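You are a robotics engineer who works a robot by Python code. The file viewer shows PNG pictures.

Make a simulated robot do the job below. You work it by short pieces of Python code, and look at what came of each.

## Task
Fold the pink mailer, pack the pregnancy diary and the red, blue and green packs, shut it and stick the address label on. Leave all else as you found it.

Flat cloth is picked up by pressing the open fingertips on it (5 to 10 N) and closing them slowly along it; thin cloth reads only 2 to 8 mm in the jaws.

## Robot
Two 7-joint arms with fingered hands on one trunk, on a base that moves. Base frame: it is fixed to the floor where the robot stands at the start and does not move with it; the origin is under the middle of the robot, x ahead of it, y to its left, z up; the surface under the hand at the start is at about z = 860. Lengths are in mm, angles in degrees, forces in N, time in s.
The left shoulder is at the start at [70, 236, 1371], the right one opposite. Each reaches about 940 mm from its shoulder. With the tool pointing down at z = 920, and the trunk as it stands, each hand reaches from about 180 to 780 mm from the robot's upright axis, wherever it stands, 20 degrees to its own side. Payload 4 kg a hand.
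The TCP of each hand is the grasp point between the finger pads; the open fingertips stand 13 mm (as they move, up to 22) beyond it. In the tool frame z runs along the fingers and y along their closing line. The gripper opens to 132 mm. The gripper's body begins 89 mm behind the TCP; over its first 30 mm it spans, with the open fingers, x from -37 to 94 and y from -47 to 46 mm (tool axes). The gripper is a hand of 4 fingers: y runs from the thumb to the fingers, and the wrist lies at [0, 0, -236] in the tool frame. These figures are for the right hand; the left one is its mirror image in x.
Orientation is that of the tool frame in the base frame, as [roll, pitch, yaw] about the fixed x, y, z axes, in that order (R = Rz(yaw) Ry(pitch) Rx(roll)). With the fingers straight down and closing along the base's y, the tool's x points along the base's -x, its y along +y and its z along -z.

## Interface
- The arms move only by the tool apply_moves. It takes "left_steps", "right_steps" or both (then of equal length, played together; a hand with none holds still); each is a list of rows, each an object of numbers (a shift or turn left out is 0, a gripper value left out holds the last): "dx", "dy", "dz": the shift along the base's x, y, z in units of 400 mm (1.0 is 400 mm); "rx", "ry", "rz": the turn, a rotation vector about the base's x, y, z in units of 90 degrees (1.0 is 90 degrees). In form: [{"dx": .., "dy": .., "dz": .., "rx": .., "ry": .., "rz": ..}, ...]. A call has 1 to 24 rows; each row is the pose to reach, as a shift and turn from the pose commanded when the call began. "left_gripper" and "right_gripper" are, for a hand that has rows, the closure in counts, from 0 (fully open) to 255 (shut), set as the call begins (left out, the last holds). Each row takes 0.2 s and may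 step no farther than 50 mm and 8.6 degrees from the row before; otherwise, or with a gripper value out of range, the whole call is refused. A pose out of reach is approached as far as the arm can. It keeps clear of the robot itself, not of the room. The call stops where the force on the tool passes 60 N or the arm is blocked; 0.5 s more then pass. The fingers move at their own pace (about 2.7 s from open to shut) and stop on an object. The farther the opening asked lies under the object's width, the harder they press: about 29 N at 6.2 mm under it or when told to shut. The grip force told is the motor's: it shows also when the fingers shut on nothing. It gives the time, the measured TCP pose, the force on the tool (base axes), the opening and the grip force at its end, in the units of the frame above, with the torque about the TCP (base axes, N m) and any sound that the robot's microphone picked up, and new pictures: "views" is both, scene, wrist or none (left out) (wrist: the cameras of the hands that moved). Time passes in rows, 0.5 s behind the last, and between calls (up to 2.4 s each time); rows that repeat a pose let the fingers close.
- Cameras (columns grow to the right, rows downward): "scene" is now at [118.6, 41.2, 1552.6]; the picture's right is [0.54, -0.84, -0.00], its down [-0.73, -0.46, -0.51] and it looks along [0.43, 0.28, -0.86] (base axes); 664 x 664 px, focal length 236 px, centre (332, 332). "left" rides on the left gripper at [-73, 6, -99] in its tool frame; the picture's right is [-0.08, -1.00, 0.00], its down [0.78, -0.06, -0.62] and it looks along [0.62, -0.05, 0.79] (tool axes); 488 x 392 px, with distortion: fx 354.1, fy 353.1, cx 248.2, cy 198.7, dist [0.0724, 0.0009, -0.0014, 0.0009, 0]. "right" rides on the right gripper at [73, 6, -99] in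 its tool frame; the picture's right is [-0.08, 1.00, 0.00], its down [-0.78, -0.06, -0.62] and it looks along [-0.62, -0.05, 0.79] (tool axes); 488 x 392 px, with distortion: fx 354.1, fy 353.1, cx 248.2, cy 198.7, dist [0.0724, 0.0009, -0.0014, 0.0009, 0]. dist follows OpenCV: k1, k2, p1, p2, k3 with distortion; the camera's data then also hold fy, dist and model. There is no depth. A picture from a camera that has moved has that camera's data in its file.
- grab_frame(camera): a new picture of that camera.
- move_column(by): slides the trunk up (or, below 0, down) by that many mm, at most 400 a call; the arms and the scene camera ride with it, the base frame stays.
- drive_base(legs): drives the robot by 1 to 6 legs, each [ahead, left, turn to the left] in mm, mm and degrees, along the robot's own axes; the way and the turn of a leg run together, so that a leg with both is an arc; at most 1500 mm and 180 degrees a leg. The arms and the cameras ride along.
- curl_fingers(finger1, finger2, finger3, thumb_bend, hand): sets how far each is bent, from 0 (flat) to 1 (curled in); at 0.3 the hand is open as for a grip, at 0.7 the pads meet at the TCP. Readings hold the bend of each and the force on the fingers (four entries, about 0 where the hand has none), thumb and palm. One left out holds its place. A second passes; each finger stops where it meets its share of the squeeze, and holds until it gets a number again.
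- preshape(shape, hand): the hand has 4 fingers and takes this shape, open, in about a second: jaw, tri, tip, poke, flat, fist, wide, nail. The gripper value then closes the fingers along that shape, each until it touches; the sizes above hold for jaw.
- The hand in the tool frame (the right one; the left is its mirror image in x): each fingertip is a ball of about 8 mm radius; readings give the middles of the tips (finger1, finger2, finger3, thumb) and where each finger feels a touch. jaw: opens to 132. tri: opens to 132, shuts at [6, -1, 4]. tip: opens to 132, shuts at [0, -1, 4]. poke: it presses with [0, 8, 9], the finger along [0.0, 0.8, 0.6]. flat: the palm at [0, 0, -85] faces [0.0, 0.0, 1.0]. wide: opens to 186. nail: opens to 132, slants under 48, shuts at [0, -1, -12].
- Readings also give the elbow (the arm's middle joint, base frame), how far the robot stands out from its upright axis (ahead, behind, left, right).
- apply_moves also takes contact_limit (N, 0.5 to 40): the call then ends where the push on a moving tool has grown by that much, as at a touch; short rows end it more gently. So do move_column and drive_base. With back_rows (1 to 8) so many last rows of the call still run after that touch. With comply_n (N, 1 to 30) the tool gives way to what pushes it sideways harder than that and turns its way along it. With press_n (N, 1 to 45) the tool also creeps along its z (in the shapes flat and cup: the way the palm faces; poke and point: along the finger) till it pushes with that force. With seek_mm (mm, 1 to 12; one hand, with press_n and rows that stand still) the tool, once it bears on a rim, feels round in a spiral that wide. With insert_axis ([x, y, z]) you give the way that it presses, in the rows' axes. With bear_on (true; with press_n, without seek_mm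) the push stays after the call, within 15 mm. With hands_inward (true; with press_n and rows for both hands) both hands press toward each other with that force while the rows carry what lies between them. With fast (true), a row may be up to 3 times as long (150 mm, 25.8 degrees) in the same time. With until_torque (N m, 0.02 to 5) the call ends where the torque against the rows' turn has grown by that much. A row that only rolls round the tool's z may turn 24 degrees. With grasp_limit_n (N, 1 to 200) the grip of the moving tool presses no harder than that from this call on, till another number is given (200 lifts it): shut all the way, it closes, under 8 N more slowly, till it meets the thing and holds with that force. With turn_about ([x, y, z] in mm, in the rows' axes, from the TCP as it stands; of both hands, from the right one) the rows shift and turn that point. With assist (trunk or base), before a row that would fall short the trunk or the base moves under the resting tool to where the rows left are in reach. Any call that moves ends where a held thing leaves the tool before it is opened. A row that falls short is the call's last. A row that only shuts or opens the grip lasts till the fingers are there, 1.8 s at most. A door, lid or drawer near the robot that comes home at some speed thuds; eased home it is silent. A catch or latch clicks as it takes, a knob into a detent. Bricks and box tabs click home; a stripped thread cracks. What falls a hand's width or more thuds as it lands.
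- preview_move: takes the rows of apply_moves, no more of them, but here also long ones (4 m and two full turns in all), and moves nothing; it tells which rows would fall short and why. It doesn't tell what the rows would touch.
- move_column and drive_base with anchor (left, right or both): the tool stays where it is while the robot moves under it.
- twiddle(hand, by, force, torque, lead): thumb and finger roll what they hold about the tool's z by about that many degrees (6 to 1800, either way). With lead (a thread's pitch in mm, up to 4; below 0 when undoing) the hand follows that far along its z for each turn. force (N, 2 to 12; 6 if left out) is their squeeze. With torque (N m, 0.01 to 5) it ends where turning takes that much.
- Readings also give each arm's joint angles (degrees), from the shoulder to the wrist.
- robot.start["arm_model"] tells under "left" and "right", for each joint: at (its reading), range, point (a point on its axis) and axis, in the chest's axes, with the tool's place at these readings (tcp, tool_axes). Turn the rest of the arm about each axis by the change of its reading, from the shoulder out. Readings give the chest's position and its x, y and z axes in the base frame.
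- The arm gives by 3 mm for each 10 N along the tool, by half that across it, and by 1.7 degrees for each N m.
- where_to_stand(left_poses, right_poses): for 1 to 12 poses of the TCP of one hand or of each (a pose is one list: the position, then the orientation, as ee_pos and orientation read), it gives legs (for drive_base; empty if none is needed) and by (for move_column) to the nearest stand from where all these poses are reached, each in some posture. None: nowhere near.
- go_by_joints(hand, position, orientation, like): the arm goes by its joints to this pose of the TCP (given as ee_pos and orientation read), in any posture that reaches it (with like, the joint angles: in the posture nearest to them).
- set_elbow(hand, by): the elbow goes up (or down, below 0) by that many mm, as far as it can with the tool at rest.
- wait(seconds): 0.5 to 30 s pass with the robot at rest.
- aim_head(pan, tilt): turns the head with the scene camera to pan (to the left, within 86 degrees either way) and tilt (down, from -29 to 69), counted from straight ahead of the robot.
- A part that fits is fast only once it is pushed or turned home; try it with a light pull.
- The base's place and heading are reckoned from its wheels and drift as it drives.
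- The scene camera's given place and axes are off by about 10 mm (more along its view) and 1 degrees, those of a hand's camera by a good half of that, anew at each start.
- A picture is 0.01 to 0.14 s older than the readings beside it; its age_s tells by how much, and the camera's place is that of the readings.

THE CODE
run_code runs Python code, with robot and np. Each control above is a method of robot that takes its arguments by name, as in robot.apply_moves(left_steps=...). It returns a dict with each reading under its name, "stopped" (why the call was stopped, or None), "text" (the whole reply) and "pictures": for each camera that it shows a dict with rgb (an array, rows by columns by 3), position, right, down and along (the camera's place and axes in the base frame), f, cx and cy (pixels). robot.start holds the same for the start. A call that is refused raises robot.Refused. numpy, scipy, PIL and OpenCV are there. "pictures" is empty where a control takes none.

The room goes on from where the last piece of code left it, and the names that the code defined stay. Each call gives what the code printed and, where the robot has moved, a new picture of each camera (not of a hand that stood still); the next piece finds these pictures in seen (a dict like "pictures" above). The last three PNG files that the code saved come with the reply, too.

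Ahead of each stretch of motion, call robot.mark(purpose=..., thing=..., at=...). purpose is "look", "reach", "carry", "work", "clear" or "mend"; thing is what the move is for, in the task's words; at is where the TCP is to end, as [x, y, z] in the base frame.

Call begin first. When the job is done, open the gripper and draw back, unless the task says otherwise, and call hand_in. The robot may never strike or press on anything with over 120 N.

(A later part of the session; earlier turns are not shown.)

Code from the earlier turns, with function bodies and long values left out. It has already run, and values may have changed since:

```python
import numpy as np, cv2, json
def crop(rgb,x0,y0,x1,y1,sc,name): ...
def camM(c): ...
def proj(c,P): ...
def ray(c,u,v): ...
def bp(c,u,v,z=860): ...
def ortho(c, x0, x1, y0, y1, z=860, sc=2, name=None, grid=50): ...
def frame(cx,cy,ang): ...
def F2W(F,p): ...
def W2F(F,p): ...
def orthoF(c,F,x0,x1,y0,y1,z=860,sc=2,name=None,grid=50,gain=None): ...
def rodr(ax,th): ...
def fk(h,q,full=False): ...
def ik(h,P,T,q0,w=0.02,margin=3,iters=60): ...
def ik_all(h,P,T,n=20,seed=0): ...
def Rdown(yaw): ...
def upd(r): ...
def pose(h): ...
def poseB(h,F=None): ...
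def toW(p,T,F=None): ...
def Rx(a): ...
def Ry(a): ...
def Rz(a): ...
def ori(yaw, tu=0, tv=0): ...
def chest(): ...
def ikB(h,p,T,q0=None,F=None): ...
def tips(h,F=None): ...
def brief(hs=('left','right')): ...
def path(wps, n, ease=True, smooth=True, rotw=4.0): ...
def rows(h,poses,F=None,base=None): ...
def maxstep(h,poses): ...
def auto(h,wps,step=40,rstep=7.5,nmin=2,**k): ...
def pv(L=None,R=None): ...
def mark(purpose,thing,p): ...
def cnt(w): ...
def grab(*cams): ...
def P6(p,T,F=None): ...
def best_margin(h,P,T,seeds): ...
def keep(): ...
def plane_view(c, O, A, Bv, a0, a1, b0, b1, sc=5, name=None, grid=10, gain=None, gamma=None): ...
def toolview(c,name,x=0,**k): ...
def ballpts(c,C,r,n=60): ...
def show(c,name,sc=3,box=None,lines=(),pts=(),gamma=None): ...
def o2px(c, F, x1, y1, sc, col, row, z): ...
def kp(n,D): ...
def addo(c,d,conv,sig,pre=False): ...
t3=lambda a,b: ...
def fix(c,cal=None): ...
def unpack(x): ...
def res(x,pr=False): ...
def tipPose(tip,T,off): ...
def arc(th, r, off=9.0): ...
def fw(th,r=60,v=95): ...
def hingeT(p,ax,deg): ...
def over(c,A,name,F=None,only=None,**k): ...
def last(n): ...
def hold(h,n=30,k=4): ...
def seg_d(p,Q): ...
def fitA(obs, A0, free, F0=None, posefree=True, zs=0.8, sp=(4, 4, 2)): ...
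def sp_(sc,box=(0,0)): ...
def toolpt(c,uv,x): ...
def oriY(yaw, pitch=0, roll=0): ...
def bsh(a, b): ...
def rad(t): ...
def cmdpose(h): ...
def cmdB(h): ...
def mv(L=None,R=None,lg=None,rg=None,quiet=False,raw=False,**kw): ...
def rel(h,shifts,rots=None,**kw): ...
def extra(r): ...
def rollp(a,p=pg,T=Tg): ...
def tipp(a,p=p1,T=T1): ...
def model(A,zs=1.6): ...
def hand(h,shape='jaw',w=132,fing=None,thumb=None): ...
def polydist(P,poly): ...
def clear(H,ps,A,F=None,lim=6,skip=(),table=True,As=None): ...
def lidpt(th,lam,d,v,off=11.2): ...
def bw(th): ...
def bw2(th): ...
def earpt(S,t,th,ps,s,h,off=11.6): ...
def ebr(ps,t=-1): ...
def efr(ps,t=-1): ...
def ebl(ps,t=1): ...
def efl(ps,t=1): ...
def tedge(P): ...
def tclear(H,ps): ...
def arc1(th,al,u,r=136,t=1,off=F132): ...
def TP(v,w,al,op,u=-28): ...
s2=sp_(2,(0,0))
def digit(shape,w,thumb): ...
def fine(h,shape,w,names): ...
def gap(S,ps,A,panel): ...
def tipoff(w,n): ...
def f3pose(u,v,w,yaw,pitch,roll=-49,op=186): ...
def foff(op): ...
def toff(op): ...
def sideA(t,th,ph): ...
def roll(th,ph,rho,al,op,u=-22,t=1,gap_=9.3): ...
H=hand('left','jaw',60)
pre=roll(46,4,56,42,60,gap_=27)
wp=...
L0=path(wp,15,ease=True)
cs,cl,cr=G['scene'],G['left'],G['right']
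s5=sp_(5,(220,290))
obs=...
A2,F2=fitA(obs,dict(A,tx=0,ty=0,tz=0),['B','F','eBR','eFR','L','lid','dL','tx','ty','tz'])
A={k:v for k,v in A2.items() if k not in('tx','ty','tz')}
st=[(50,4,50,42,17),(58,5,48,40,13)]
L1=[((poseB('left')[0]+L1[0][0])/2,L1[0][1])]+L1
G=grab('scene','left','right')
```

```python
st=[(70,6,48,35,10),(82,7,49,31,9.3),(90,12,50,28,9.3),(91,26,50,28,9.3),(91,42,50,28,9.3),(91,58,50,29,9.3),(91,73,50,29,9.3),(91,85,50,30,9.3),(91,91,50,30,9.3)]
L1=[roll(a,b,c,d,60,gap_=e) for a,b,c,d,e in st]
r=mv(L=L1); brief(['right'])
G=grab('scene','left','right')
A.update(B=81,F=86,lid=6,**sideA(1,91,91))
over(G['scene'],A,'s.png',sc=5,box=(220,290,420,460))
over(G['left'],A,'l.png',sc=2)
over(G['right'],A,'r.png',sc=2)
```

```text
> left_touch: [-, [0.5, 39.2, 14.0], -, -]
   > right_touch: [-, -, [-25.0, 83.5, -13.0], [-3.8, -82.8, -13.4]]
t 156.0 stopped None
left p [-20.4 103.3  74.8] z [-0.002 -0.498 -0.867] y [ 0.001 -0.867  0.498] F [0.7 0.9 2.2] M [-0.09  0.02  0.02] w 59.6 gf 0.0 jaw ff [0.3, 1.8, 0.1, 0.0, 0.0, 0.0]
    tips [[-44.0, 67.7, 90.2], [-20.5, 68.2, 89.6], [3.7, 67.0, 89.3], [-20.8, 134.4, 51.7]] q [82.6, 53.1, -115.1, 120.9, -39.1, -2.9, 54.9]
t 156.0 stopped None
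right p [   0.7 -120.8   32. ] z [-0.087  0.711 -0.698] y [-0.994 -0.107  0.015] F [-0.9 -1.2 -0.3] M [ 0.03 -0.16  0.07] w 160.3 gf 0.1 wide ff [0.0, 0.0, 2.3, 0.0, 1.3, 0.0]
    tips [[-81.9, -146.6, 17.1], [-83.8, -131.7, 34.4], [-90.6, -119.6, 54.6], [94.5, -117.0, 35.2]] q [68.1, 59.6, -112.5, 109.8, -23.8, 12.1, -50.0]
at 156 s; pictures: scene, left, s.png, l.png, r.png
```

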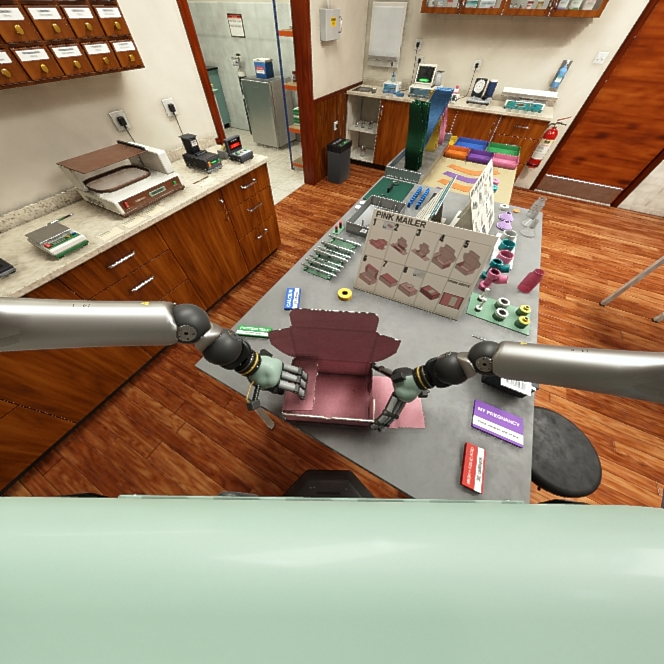

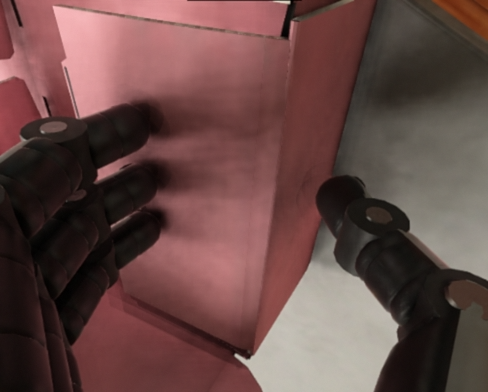

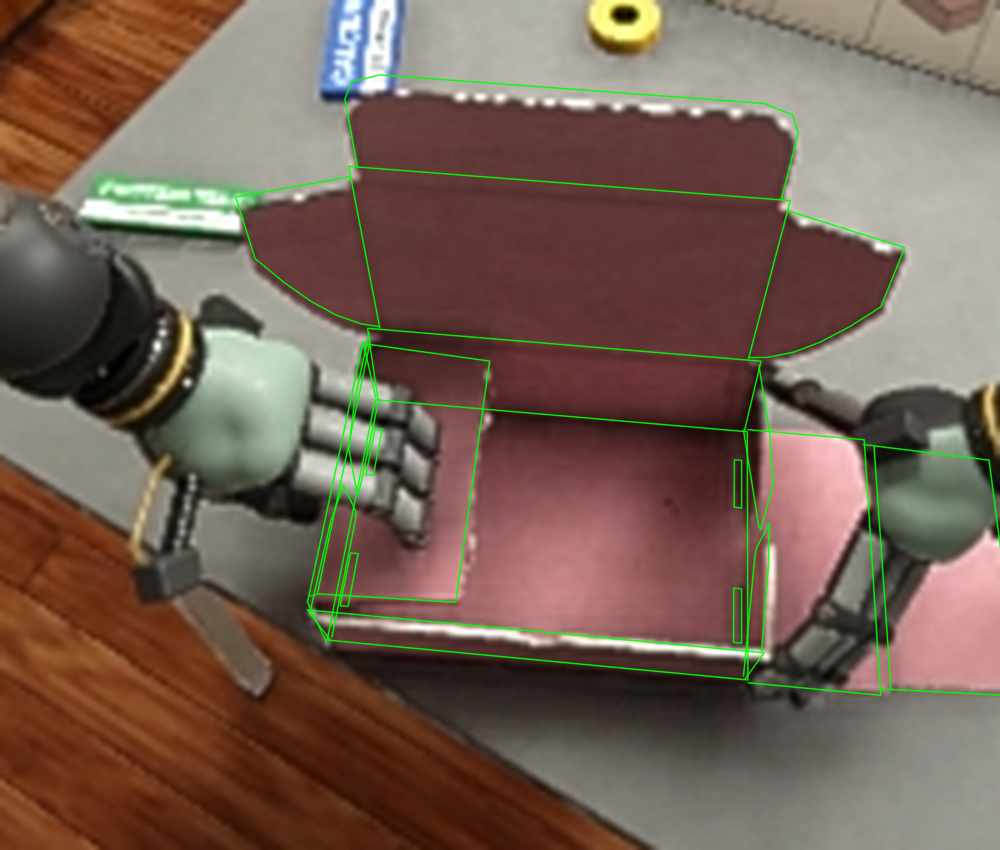

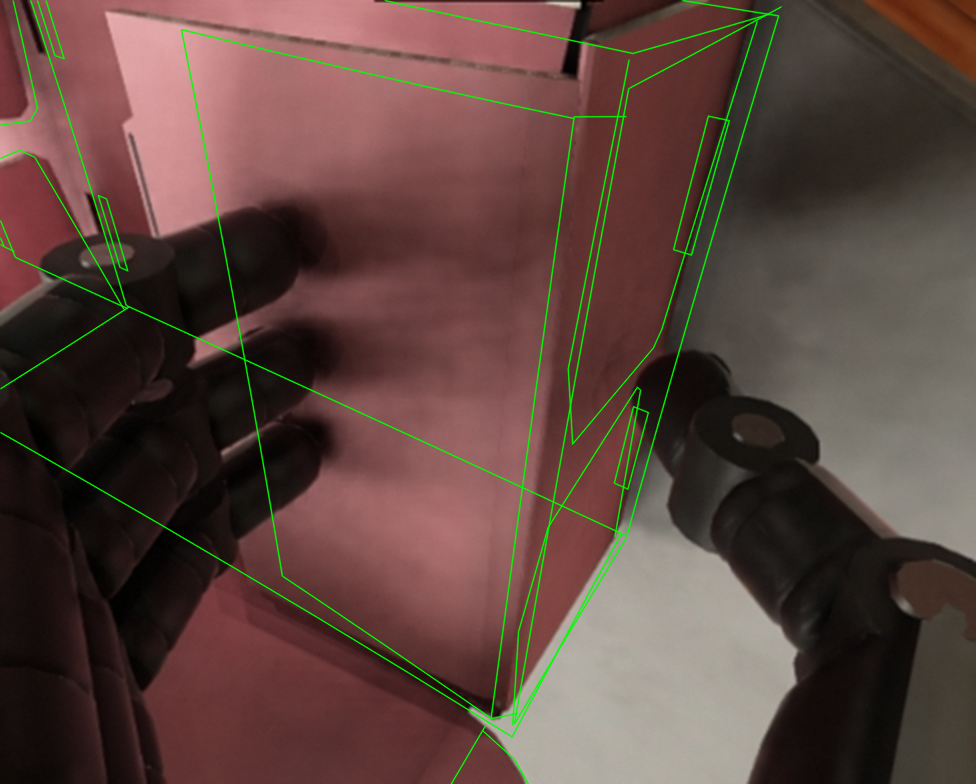

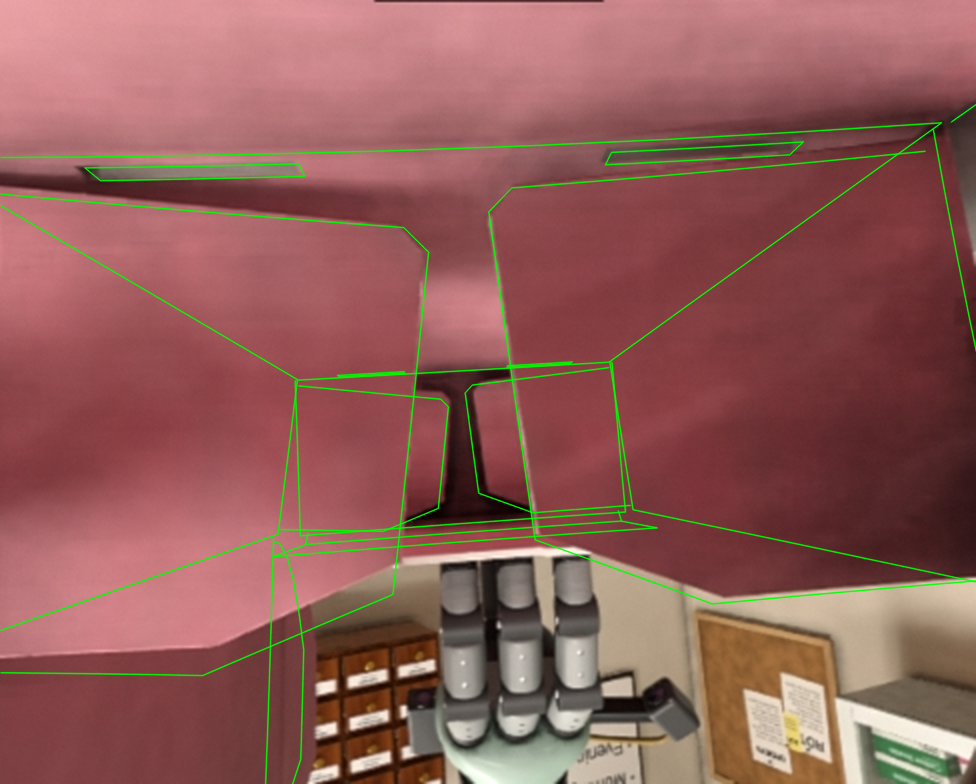

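```python
cs,cl,cr=G['scene'],G['left'],G['right']
obs=[(cl,'iL',(0,1),s2(110,13),0.0),(cl,'iL',(0,1),s2(560,76),0.0),(cl,'iL',0,s2(556,76),0.0),(cl,'L',1,s2(590,38),0.0),(cl,'L',2,s2(505,712),0.0),(cl,'L',3,s2(615,538),0.0),(cl,'L',(0,3),s2(745,50),0.0),
     (cl,'iL',(1,2),s2(124,126),0.0),(cl,'iL',(2,3),s2(380,655),0.0),
     (cr,'slotBR',2,s2(80,168)),(cr,'slotFR',3,s2(611,152)),(cr,'eBR',1,s2(403,227)),(cr,'eFR',1,s2(512,188)),(cr,'iL',(1,2),s2(440,558)),(cr,'iL',(1,2),s2(570,551)),
     (cs,'F',2,s5(311,617)),(cs,'F',1,s5(768,656)),(cs,'dR',6,s5(903,249)),(cs,'dL',6,s5(240,204))]
A2,F2=fitA(obs,A,['B','F','L','sL','iL','lid'])
over(cl,A2,'l.png',F=F2,sc=2)
```

```text
pose [-2.3 -1.8  1.2] {'B': np.float64(80.4), 'F': np.float64(85.2), 'L': np.float64(94.3), 'sL': np.float64(-11.4), 'iL': np.float64(93.4), 'lid': np.float64(7.4)} res [-0.4  2.3 -0.2  1.7  0.  -0.6  0.4 -1.5  6.  -2.5  4.8  5.8 -2.5  0.5
 -0.8  0.8 -2.3 -1.7 -0.1  0.2 -0.5  4.2  3.4  0.   2.4  1.   0.2  0.2
 -1.7 -3.1  0.7]
at 156 s; pictures: l.png
```

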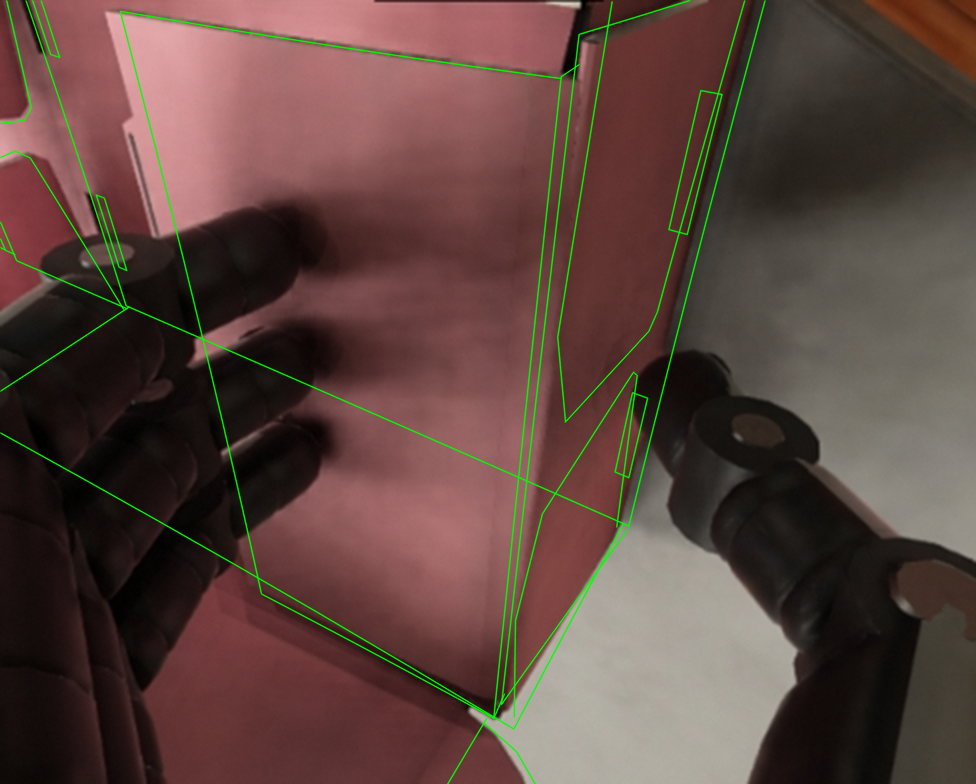

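```python
B=F2
def roll2(ph,op,wt,rho=50,th=91.5,u=-22,t=1):
    # finger tip on the inner wall, hand pitched so that the thumb is at height wt
    p,T=roll(th,ph,rho,0,op,u,t); tip=p+T@foff(op); d=foff(op)[1]-toff(op)[1]
    al=np.degrees(np.arcsin(np.clip((tip[2]-wt)/d,-1,1)))
    return roll(th,ph,rho,al,op,u,t)
L1=[roll2(ph,op,wt) for ph,op,wt in[(98,54,50),(109,50,46),(119,50,43),(125,50,41)]]
for (p,T),op in zip(L1,(54,50,50,50)): print(p.round(),(p+T@foff(op)).round(),(p+T@toff(op)).round())
print(maxstep('left',L1))
r=mv(L=L1,R=[cmdB('right')]*4,lg=cnt(50),rg=40)
G=grab('scene','left','right')
A.update(B=88,F=89,lid=7,**sideA(1,91.5,125))
over(G['scene'],A,'s.png',sc=5,box=(220,290,420,460))
over(G['left'],A,'l.png',sc=2)
over(G['right'],A,'r.png',sc=2)
```

```text
[-22.  96.  70.] [-22.  62.  80.] [-22. 126.  51.]
[-22.  95.  63.] [-22.  63.  70.] [-22. 125.  47.]
[-22.  98.  57.] [-22.  65.  61.] [-22. 129.  44.]
[-22. 100.  53.] [-22.  67.  56.] [-22. 132.  42.]
(np.float64(12.41251237961649), np.float64(5.525120893676127))
   > left_touch: [[-23.2, 28.4, 9.9], [-0.5, 27.8, 11.3], [22.9, 26.6, 10.2], [0.4, -24.8, 5.2]]
   > right_touch: [-, [-3.9, 77.1, 6.6], [-25.7, 79.4, -8.3], [-1.7, -74.1, -9.1]]
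t 157.3 stopped None
left p [-22.3  98.2  52.8] z [ 0.001 -0.223 -0.975] y [-0.002 -0.975  0.223] F [0.7 1.4 3.6] M [-0.02  0.02  0.03] w 47.6 gf 4.9 jaw ff [0.9, 1.0, 0.9, 0.0, 3.5, 0.0]
    tips [[-46.2, 65.8, 55.3], [-22.6, 64.8, 54.1], [0.3, 66.0, 54.7], [-22.2, 128.7, 42.9]] q [86.0, 37.6, -117.2, 120.9, -52.4, -14.5, 73.2]
right p [ 1.000e-01 -1.199e+02  3.240e+01] z [-0.078  0.714 -0.696] y [-0.996 -0.093  0.017] F [-0.1 -3.7  1.9] M [0.04 0.05 0.21] w 146.1 gf 2.5 wide ff [0.1, 2.3, 2.0, 0.0, 0.9, 0.0]
    tips [[-72.3, -138.3, 13.3], [-77.6, -125.4, 31.5], [-88.1, -114.1, 52.1], [84.9, -113.1, 32.6]] q [68.5, 59.7, -112.4, 109.8, -24.2, 12.4, -49.9]
at 157 s; pictures: scene, right, left, s.png, l.png, r.png
```

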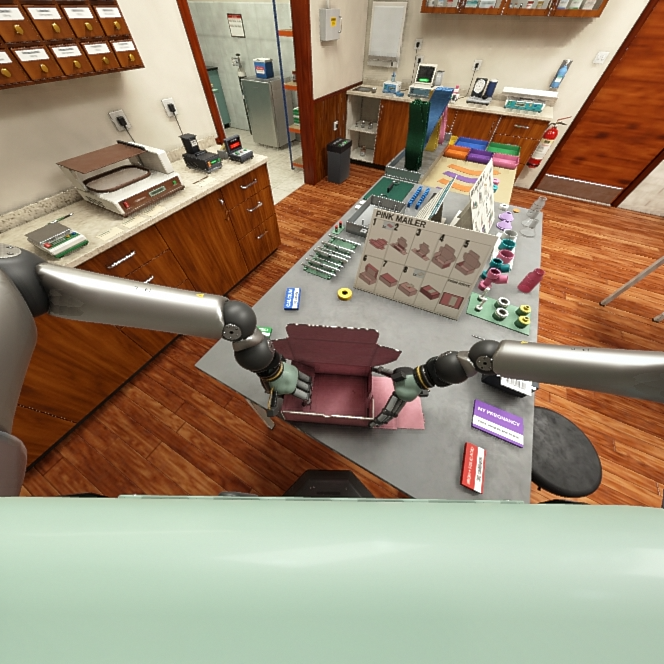

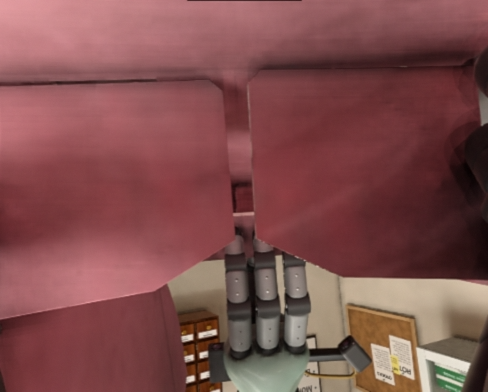

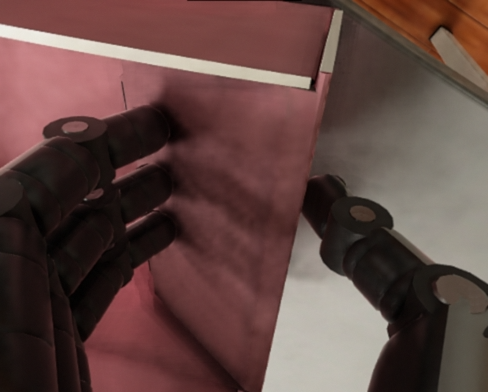

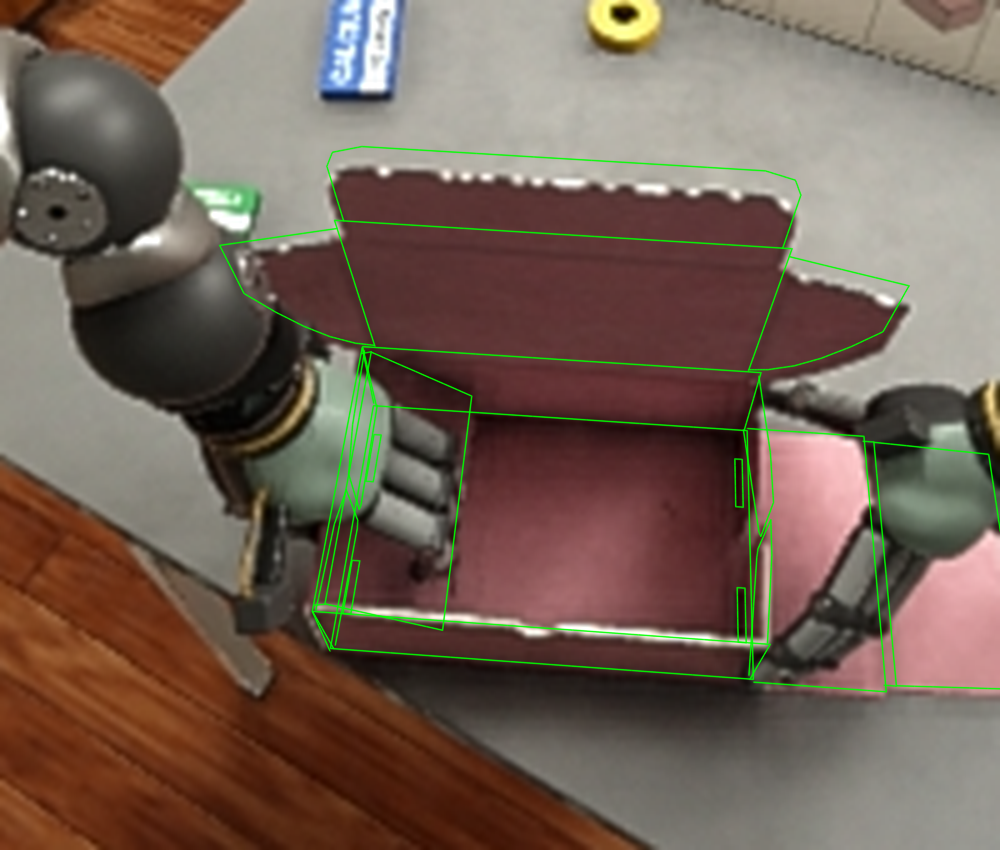

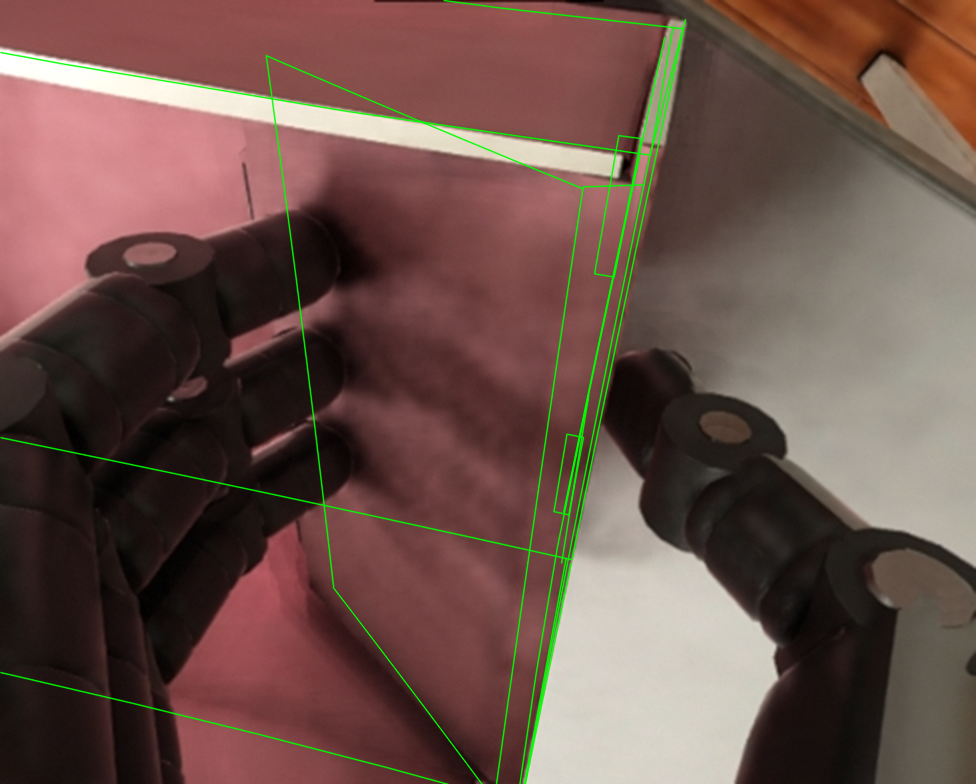

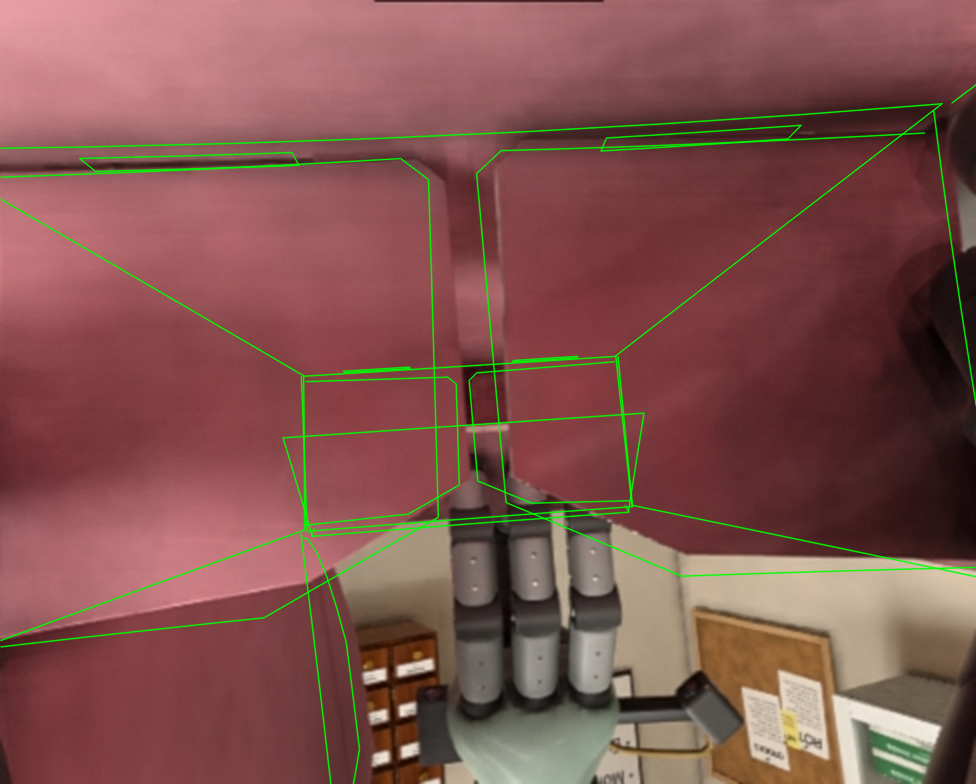

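```python
def bythumb(op,vt,wt,wf,u=-22,t=1):
    d=foff(op)[1]-toff(op)[1]; al=np.degrees(np.arcsin((wf-wt)/d))
    return tipPose([u,t*vt,wt],oriY(-90*t,al,0),toff(op))
rows_=[(39,130.5,39,46.5),(30,130.5,36,39),(21,130.5,32.5,33.5),(13,130.5,30,30),(8,130.3,28.5,28),(8,130.3,28.5,28),(8,130.3,28.5,28)]
L1=[bythumb(*x) for x in rows_]
print([p.round().tolist() for p,T in L1],maxstep('left',L1))
r=mv(L=L1,lg=255,grasp_limit_n=16); brief(['right'])
print([l for l in r['text'].split('\n') if 'sound' in l or 'click' in l])
G=grab('scene','left','right')
A.update(B=90,F=90,lid=7,**sideA(1,90,180))
over(G['scene'],A,'s.png',sc=5,box=(220,290,420,460))
show(G['left'],'l.png',sc=2)
show(G['right'],'r.png',sc=2);
```

```text
[[-22.0, 103.0, 47.0], [-22.0, 107.0, 42.0], [-22.0, 111.0, 37.0], [-22.0, 114.0, 34.0], [-22.0, 116.0, 32.0], [-22.0, 116.0, 32.0], [-22.0, 116.0, 32.0]] (np.float64(7.6194964069366025), np.float64(5.190715215646626))
   > left_touch: [[-22.9, 20.7, 8.2], [-0.3, 20.6, 8.8], [22.4, 20.2, 8.7], [0.2, -18.2, 3.7]]
   > right_touch: [-, -, [-25.6, 78.1, -4.1], [-2.9, -76.2, -3.6]]
   > stopped in row 4 (left hand): the held thing left the tool; the commanded pose is now the measured one
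t 158.7 stopped stopped in row 4 (left hand): the held thing left the tool; the commanded pose is now the measured one
left p [-24.1 109.5  40.1] z [-0.    -0.051 -0.999] y [-0.002 -0.999  0.051] F [-0.   0.3  0.3] M [-0.01 -0.    0.03] w 36.9 gf 7.8 jaw ff [0.9, 0.8, 0.6, 0.0, 2.8, 0.0]
    tips [[-47.0, 83.8, 37.2], [-23.7, 83.2, 36.6], [-0.6, 83.5, 36.4], [-23.5, 135.7, 35.5]] q [86.4, 28.9, -118.1, 118.2, -61.5, -16.3, 82.0]
t 158.7 stopped stopped in row 4 (left hand): the held thing left the tool; the commanded pose is now the measured one
right p [   0.2 -119.1   32.5] z [-0.08   0.712 -0.698] y [-0.996 -0.091  0.021] F [0.1 0.3 1.4] M [-0.02 -0.05 -0.03] w 141.0 gf 0.7 wide ff [0.0, 0.1, 0.7, 0.1, 0.9, 0.0]
    tips [[-73.8, -138.7, 14.4], [-78.7, -123.7, 32.3], [-86.9, -112.3, 51.9], [86.4, -112.4, 32.7]] q [68.3, 59.7, -112.4, 110.0, -24.1, 12.1, -49.6]
[]
at 159 s; pictures: scene, right, left, s.png, l.png, r.png
```

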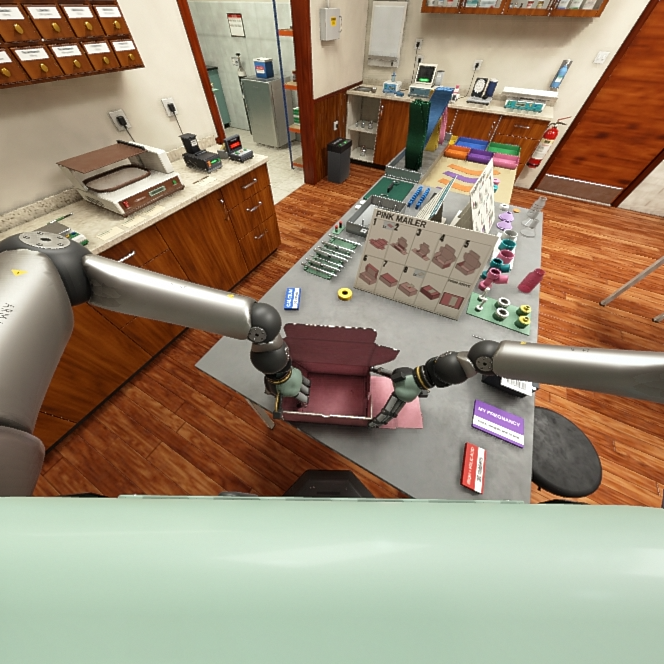

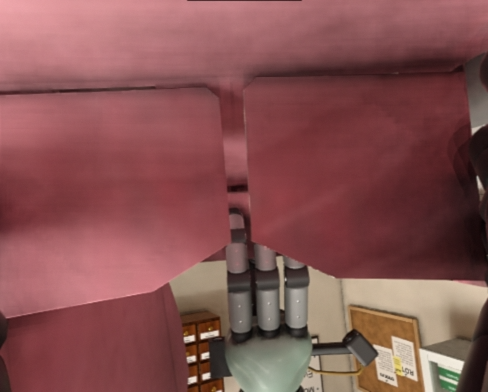

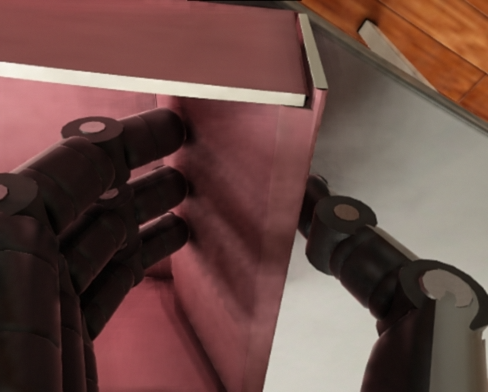

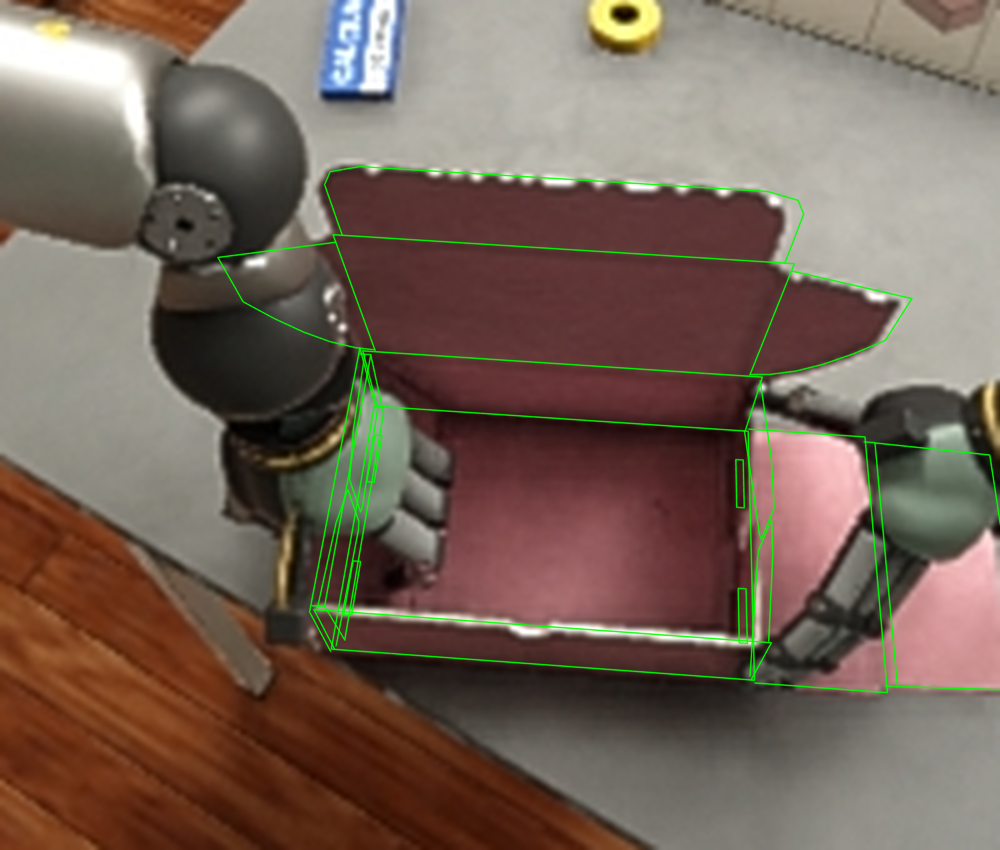

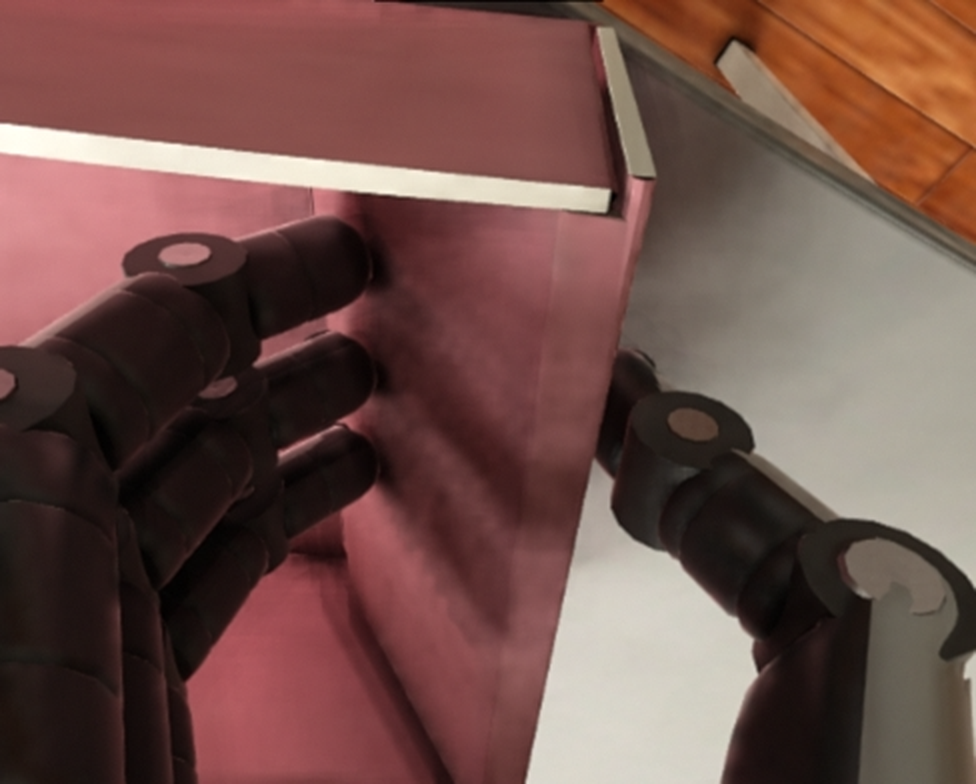

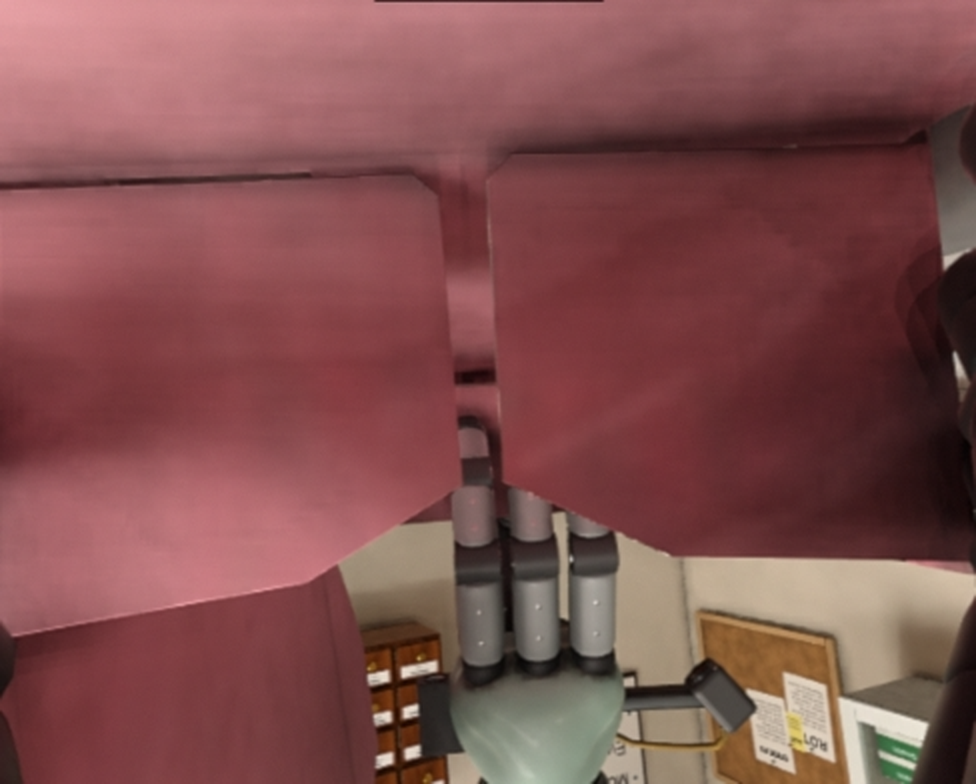

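```python
p,T=poseB('left'); Tt=oriY(-90,0,0)
L1=path([(p,T),(np.array([-23,113.,35]),Tt)],6,ease=False)
r=mv(L=L1,lg=255,grasp_limit_n=26); brief(['right'])
print([l for l in r['text'].split('\n') if 'sound' in l or 'click' in l])
G=grab('scene','left','right')
over(G['scene'],A,'s.png',sc=5,box=(220,290,420,460))
show(G['left'],'l.png',sc=2)
show(G['right'],'r.png',sc=2);
```

```text
> left_touch: [[-23.0, 13.6, 5.4], [-0.6, 13.0, 6.5], [22.7, 12.7, 5.8], [0.3, -11.4, 1.8]]
   > right_touch: [-, [-4.8, 76.6, 8.2], [-25.1, 78.8, -8.4], [-2.2, -75.3, -7.2]]
t 160.4 stopped None
left p [-22.5 111.2  37.5] z [ 0.002 -0.003 -1.   ] y [-0.003 -1.     0.003] F [-0.4  3.4  6.5] M [-0.05  0.04  0.02] w 24.5 gf 20.8 jaw ff [4.6, 4.7, 4.7, 0.0, 16.2, 0.0]
    tips [[-45.3, 93.1, 33.3], [-22.3, 91.9, 34.0], [0.7, 91.2, 33.9], [-22.4, 129.3, 35.9]] q [86.3, 26.6, -118.5, 117.0, -63.7, -16.4, 83.8]
t 160.4 stopped None
right p [  -0.7 -120.3   32.6] z [-0.08   0.712 -0.698] y [-0.996 -0.091  0.021] F [-0.4 -3.1  0.2] M [ 0.04 -0.    0.03] w 147.2 gf 0.5 wide ff [0.1, 0.5, 1.6, 0.1, 1.5, 0.0]
    tips [[-74.7, -139.9, 14.5], [-77.1, -124.5, 31.8], [-88.1, -113.1, 52.2], [84.1, -114.8, 31.2]] q [68.4, 59.7, -112.4, 109.8, -24.1, 12.3, -49.7]
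[]
at 160 s; pictures: scene, right, left, s.png, l.png, r.png
```

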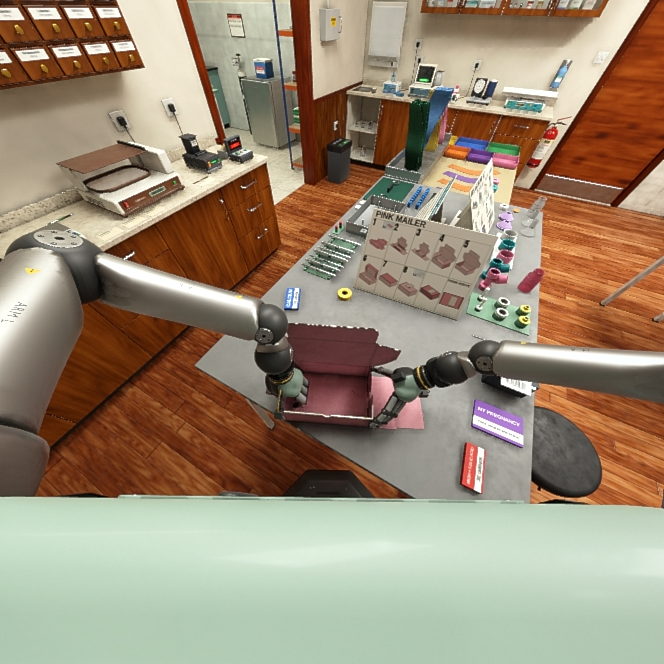

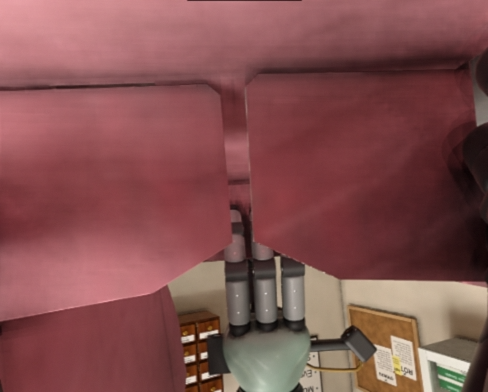

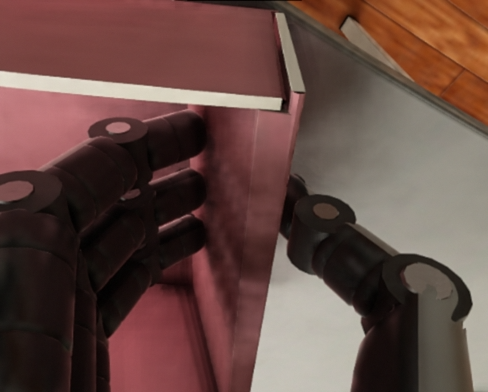

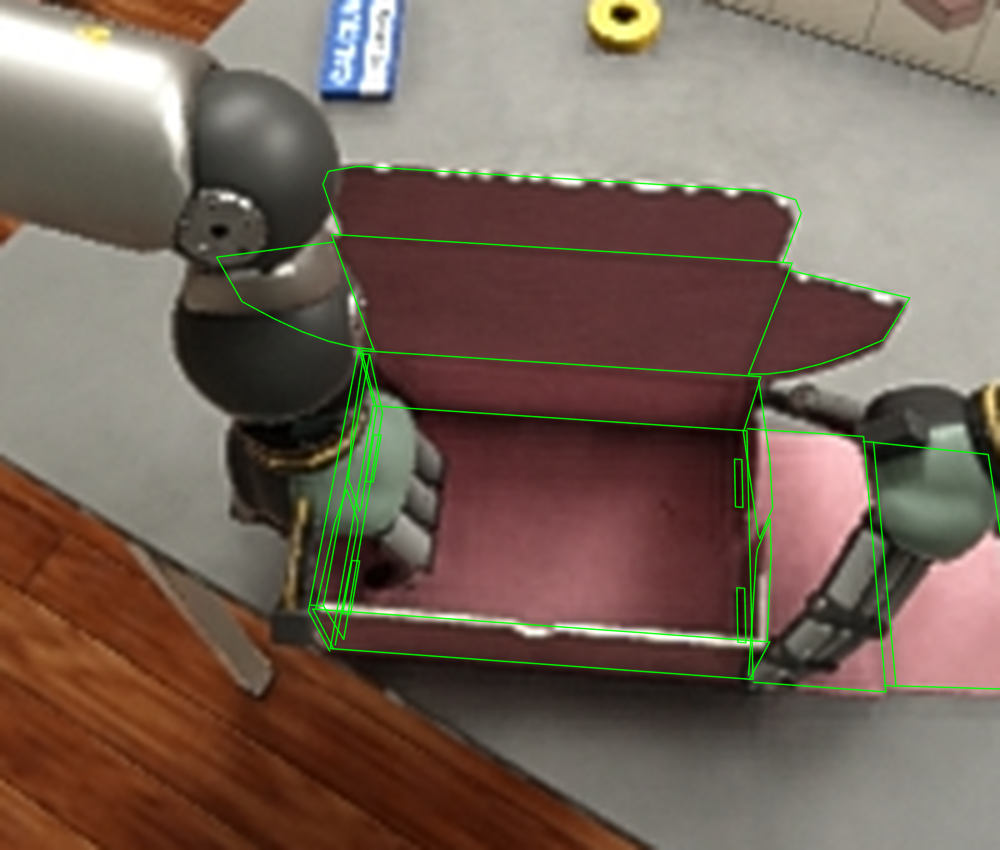

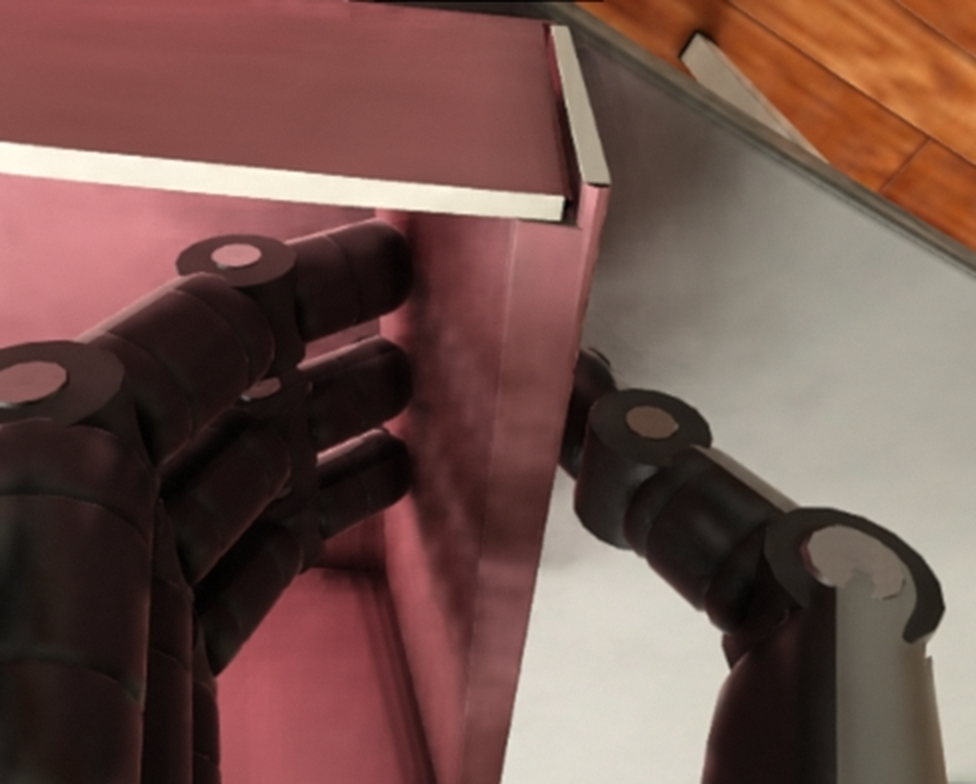

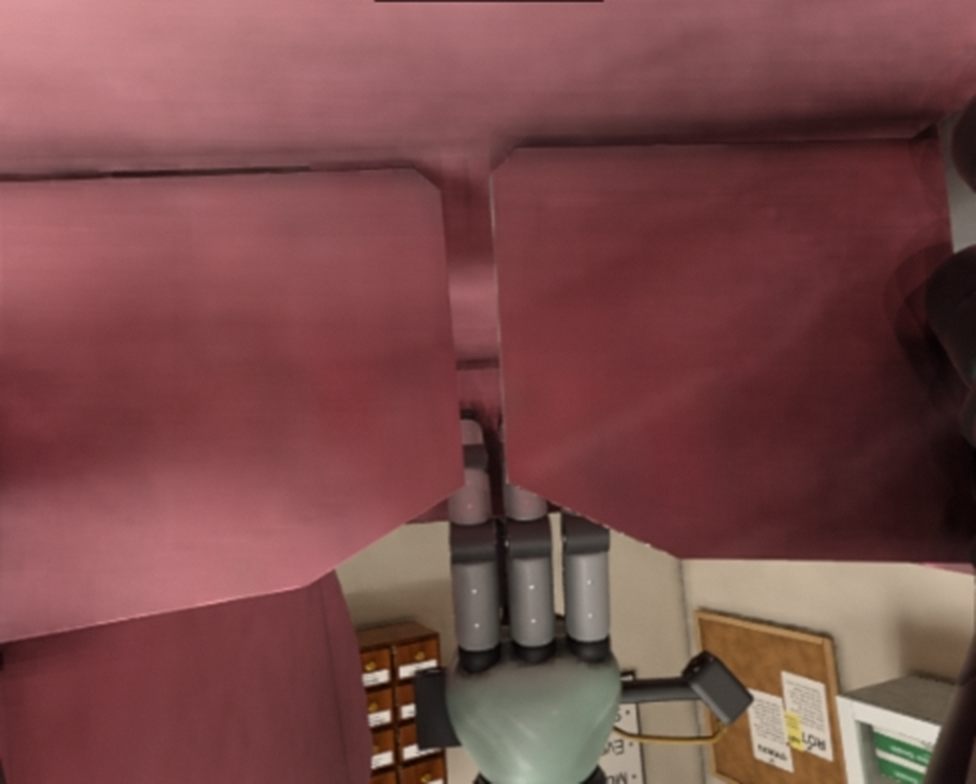

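```python
L1=[tipPose([-22.5,130,35.2],oriY(-90,al,0),toff(op)) for al,op in[(3,24),(6,23),(8,21),(9,19),(9,17),(9,16),(9,16)]]
print([p.round(1).tolist() for p,T in L1])
r=mv(L=L1,lg=255,grasp_limit_n=36); brief(['right'])
print([l for l in r['text'].split('\n') if 'sound' in l or 'click' in l])
G=grab('scene','left','right')
over(G['scene'],A,'s.png',sc=5,box=(220,290,420,460))
show(G['left'],'l.png',sc=2,gamma=0.75);
```

```text
[[-22.5, 108.9, 40.3], [-22.5, 109.7, 41.4], [-22.5, 110.8, 41.9], [-22.5, 111.9, 42.1], [-22.5, 112.8, 42.0], [-22.5, 113.3, 41.9], [-22.5, 113.3, 41.9]]
   > left_touch: [[-23.7, 5.0, 2.3], [-0.1, 5.6, 2.4], [22.4, 5.4, 3.0], [0.1, -2.7, 1.1]]
   > right_touch: [-, [-4.9, 77.4, 6.8], [-25.1, 78.8, -11.4], [-1.9, -73.9, -12.0]]
t 161.9 stopped None
left p [-21.2 115.8  43.5] z [ 0.001 -0.148 -0.989] y [ 0.004 -0.989  0.148] F [ 1.5  4.2 -0.3] M [-0.   -0.05 -0.01] w 15.2 gf 29.2 jaw ff [5.4, 5.4, 6.7, 0.0, 22.0, 0.1]
    tips [[-44.4, 103.9, 42.6], [-21.6, 103.0, 42.4], [2.1, 104.1, 42.0], [-21.6, 125.6, 41.9]] q [85.5, 36.2, -117.6, 119.6, -56.2, -15.8, 74.7]
t 161.9 stopped None
right p [  -0.9 -120.7   32.6] z [-0.082  0.712 -0.697] y [-0.995 -0.094  0.021] F [-0.  -4.3 -0.2] M [ 0.07 -0.01  0.25] w 147.6 gf 0.8 wide ff [0.0, 1.7, 2.6, 0.0, 1.5, 0.0]
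    tips [[-74.8, -140.5, 14.5], [-79.4, -125.9, 32.8], [-89.1, -115.9, 53.1], [83.9, -114.9, 31.2]] q [68.5, 59.7, -112.5, 109.8, -24.3, 12.6, -50.0]
[]
at 162 s; pictures: scene, left, s.png, l.png
```

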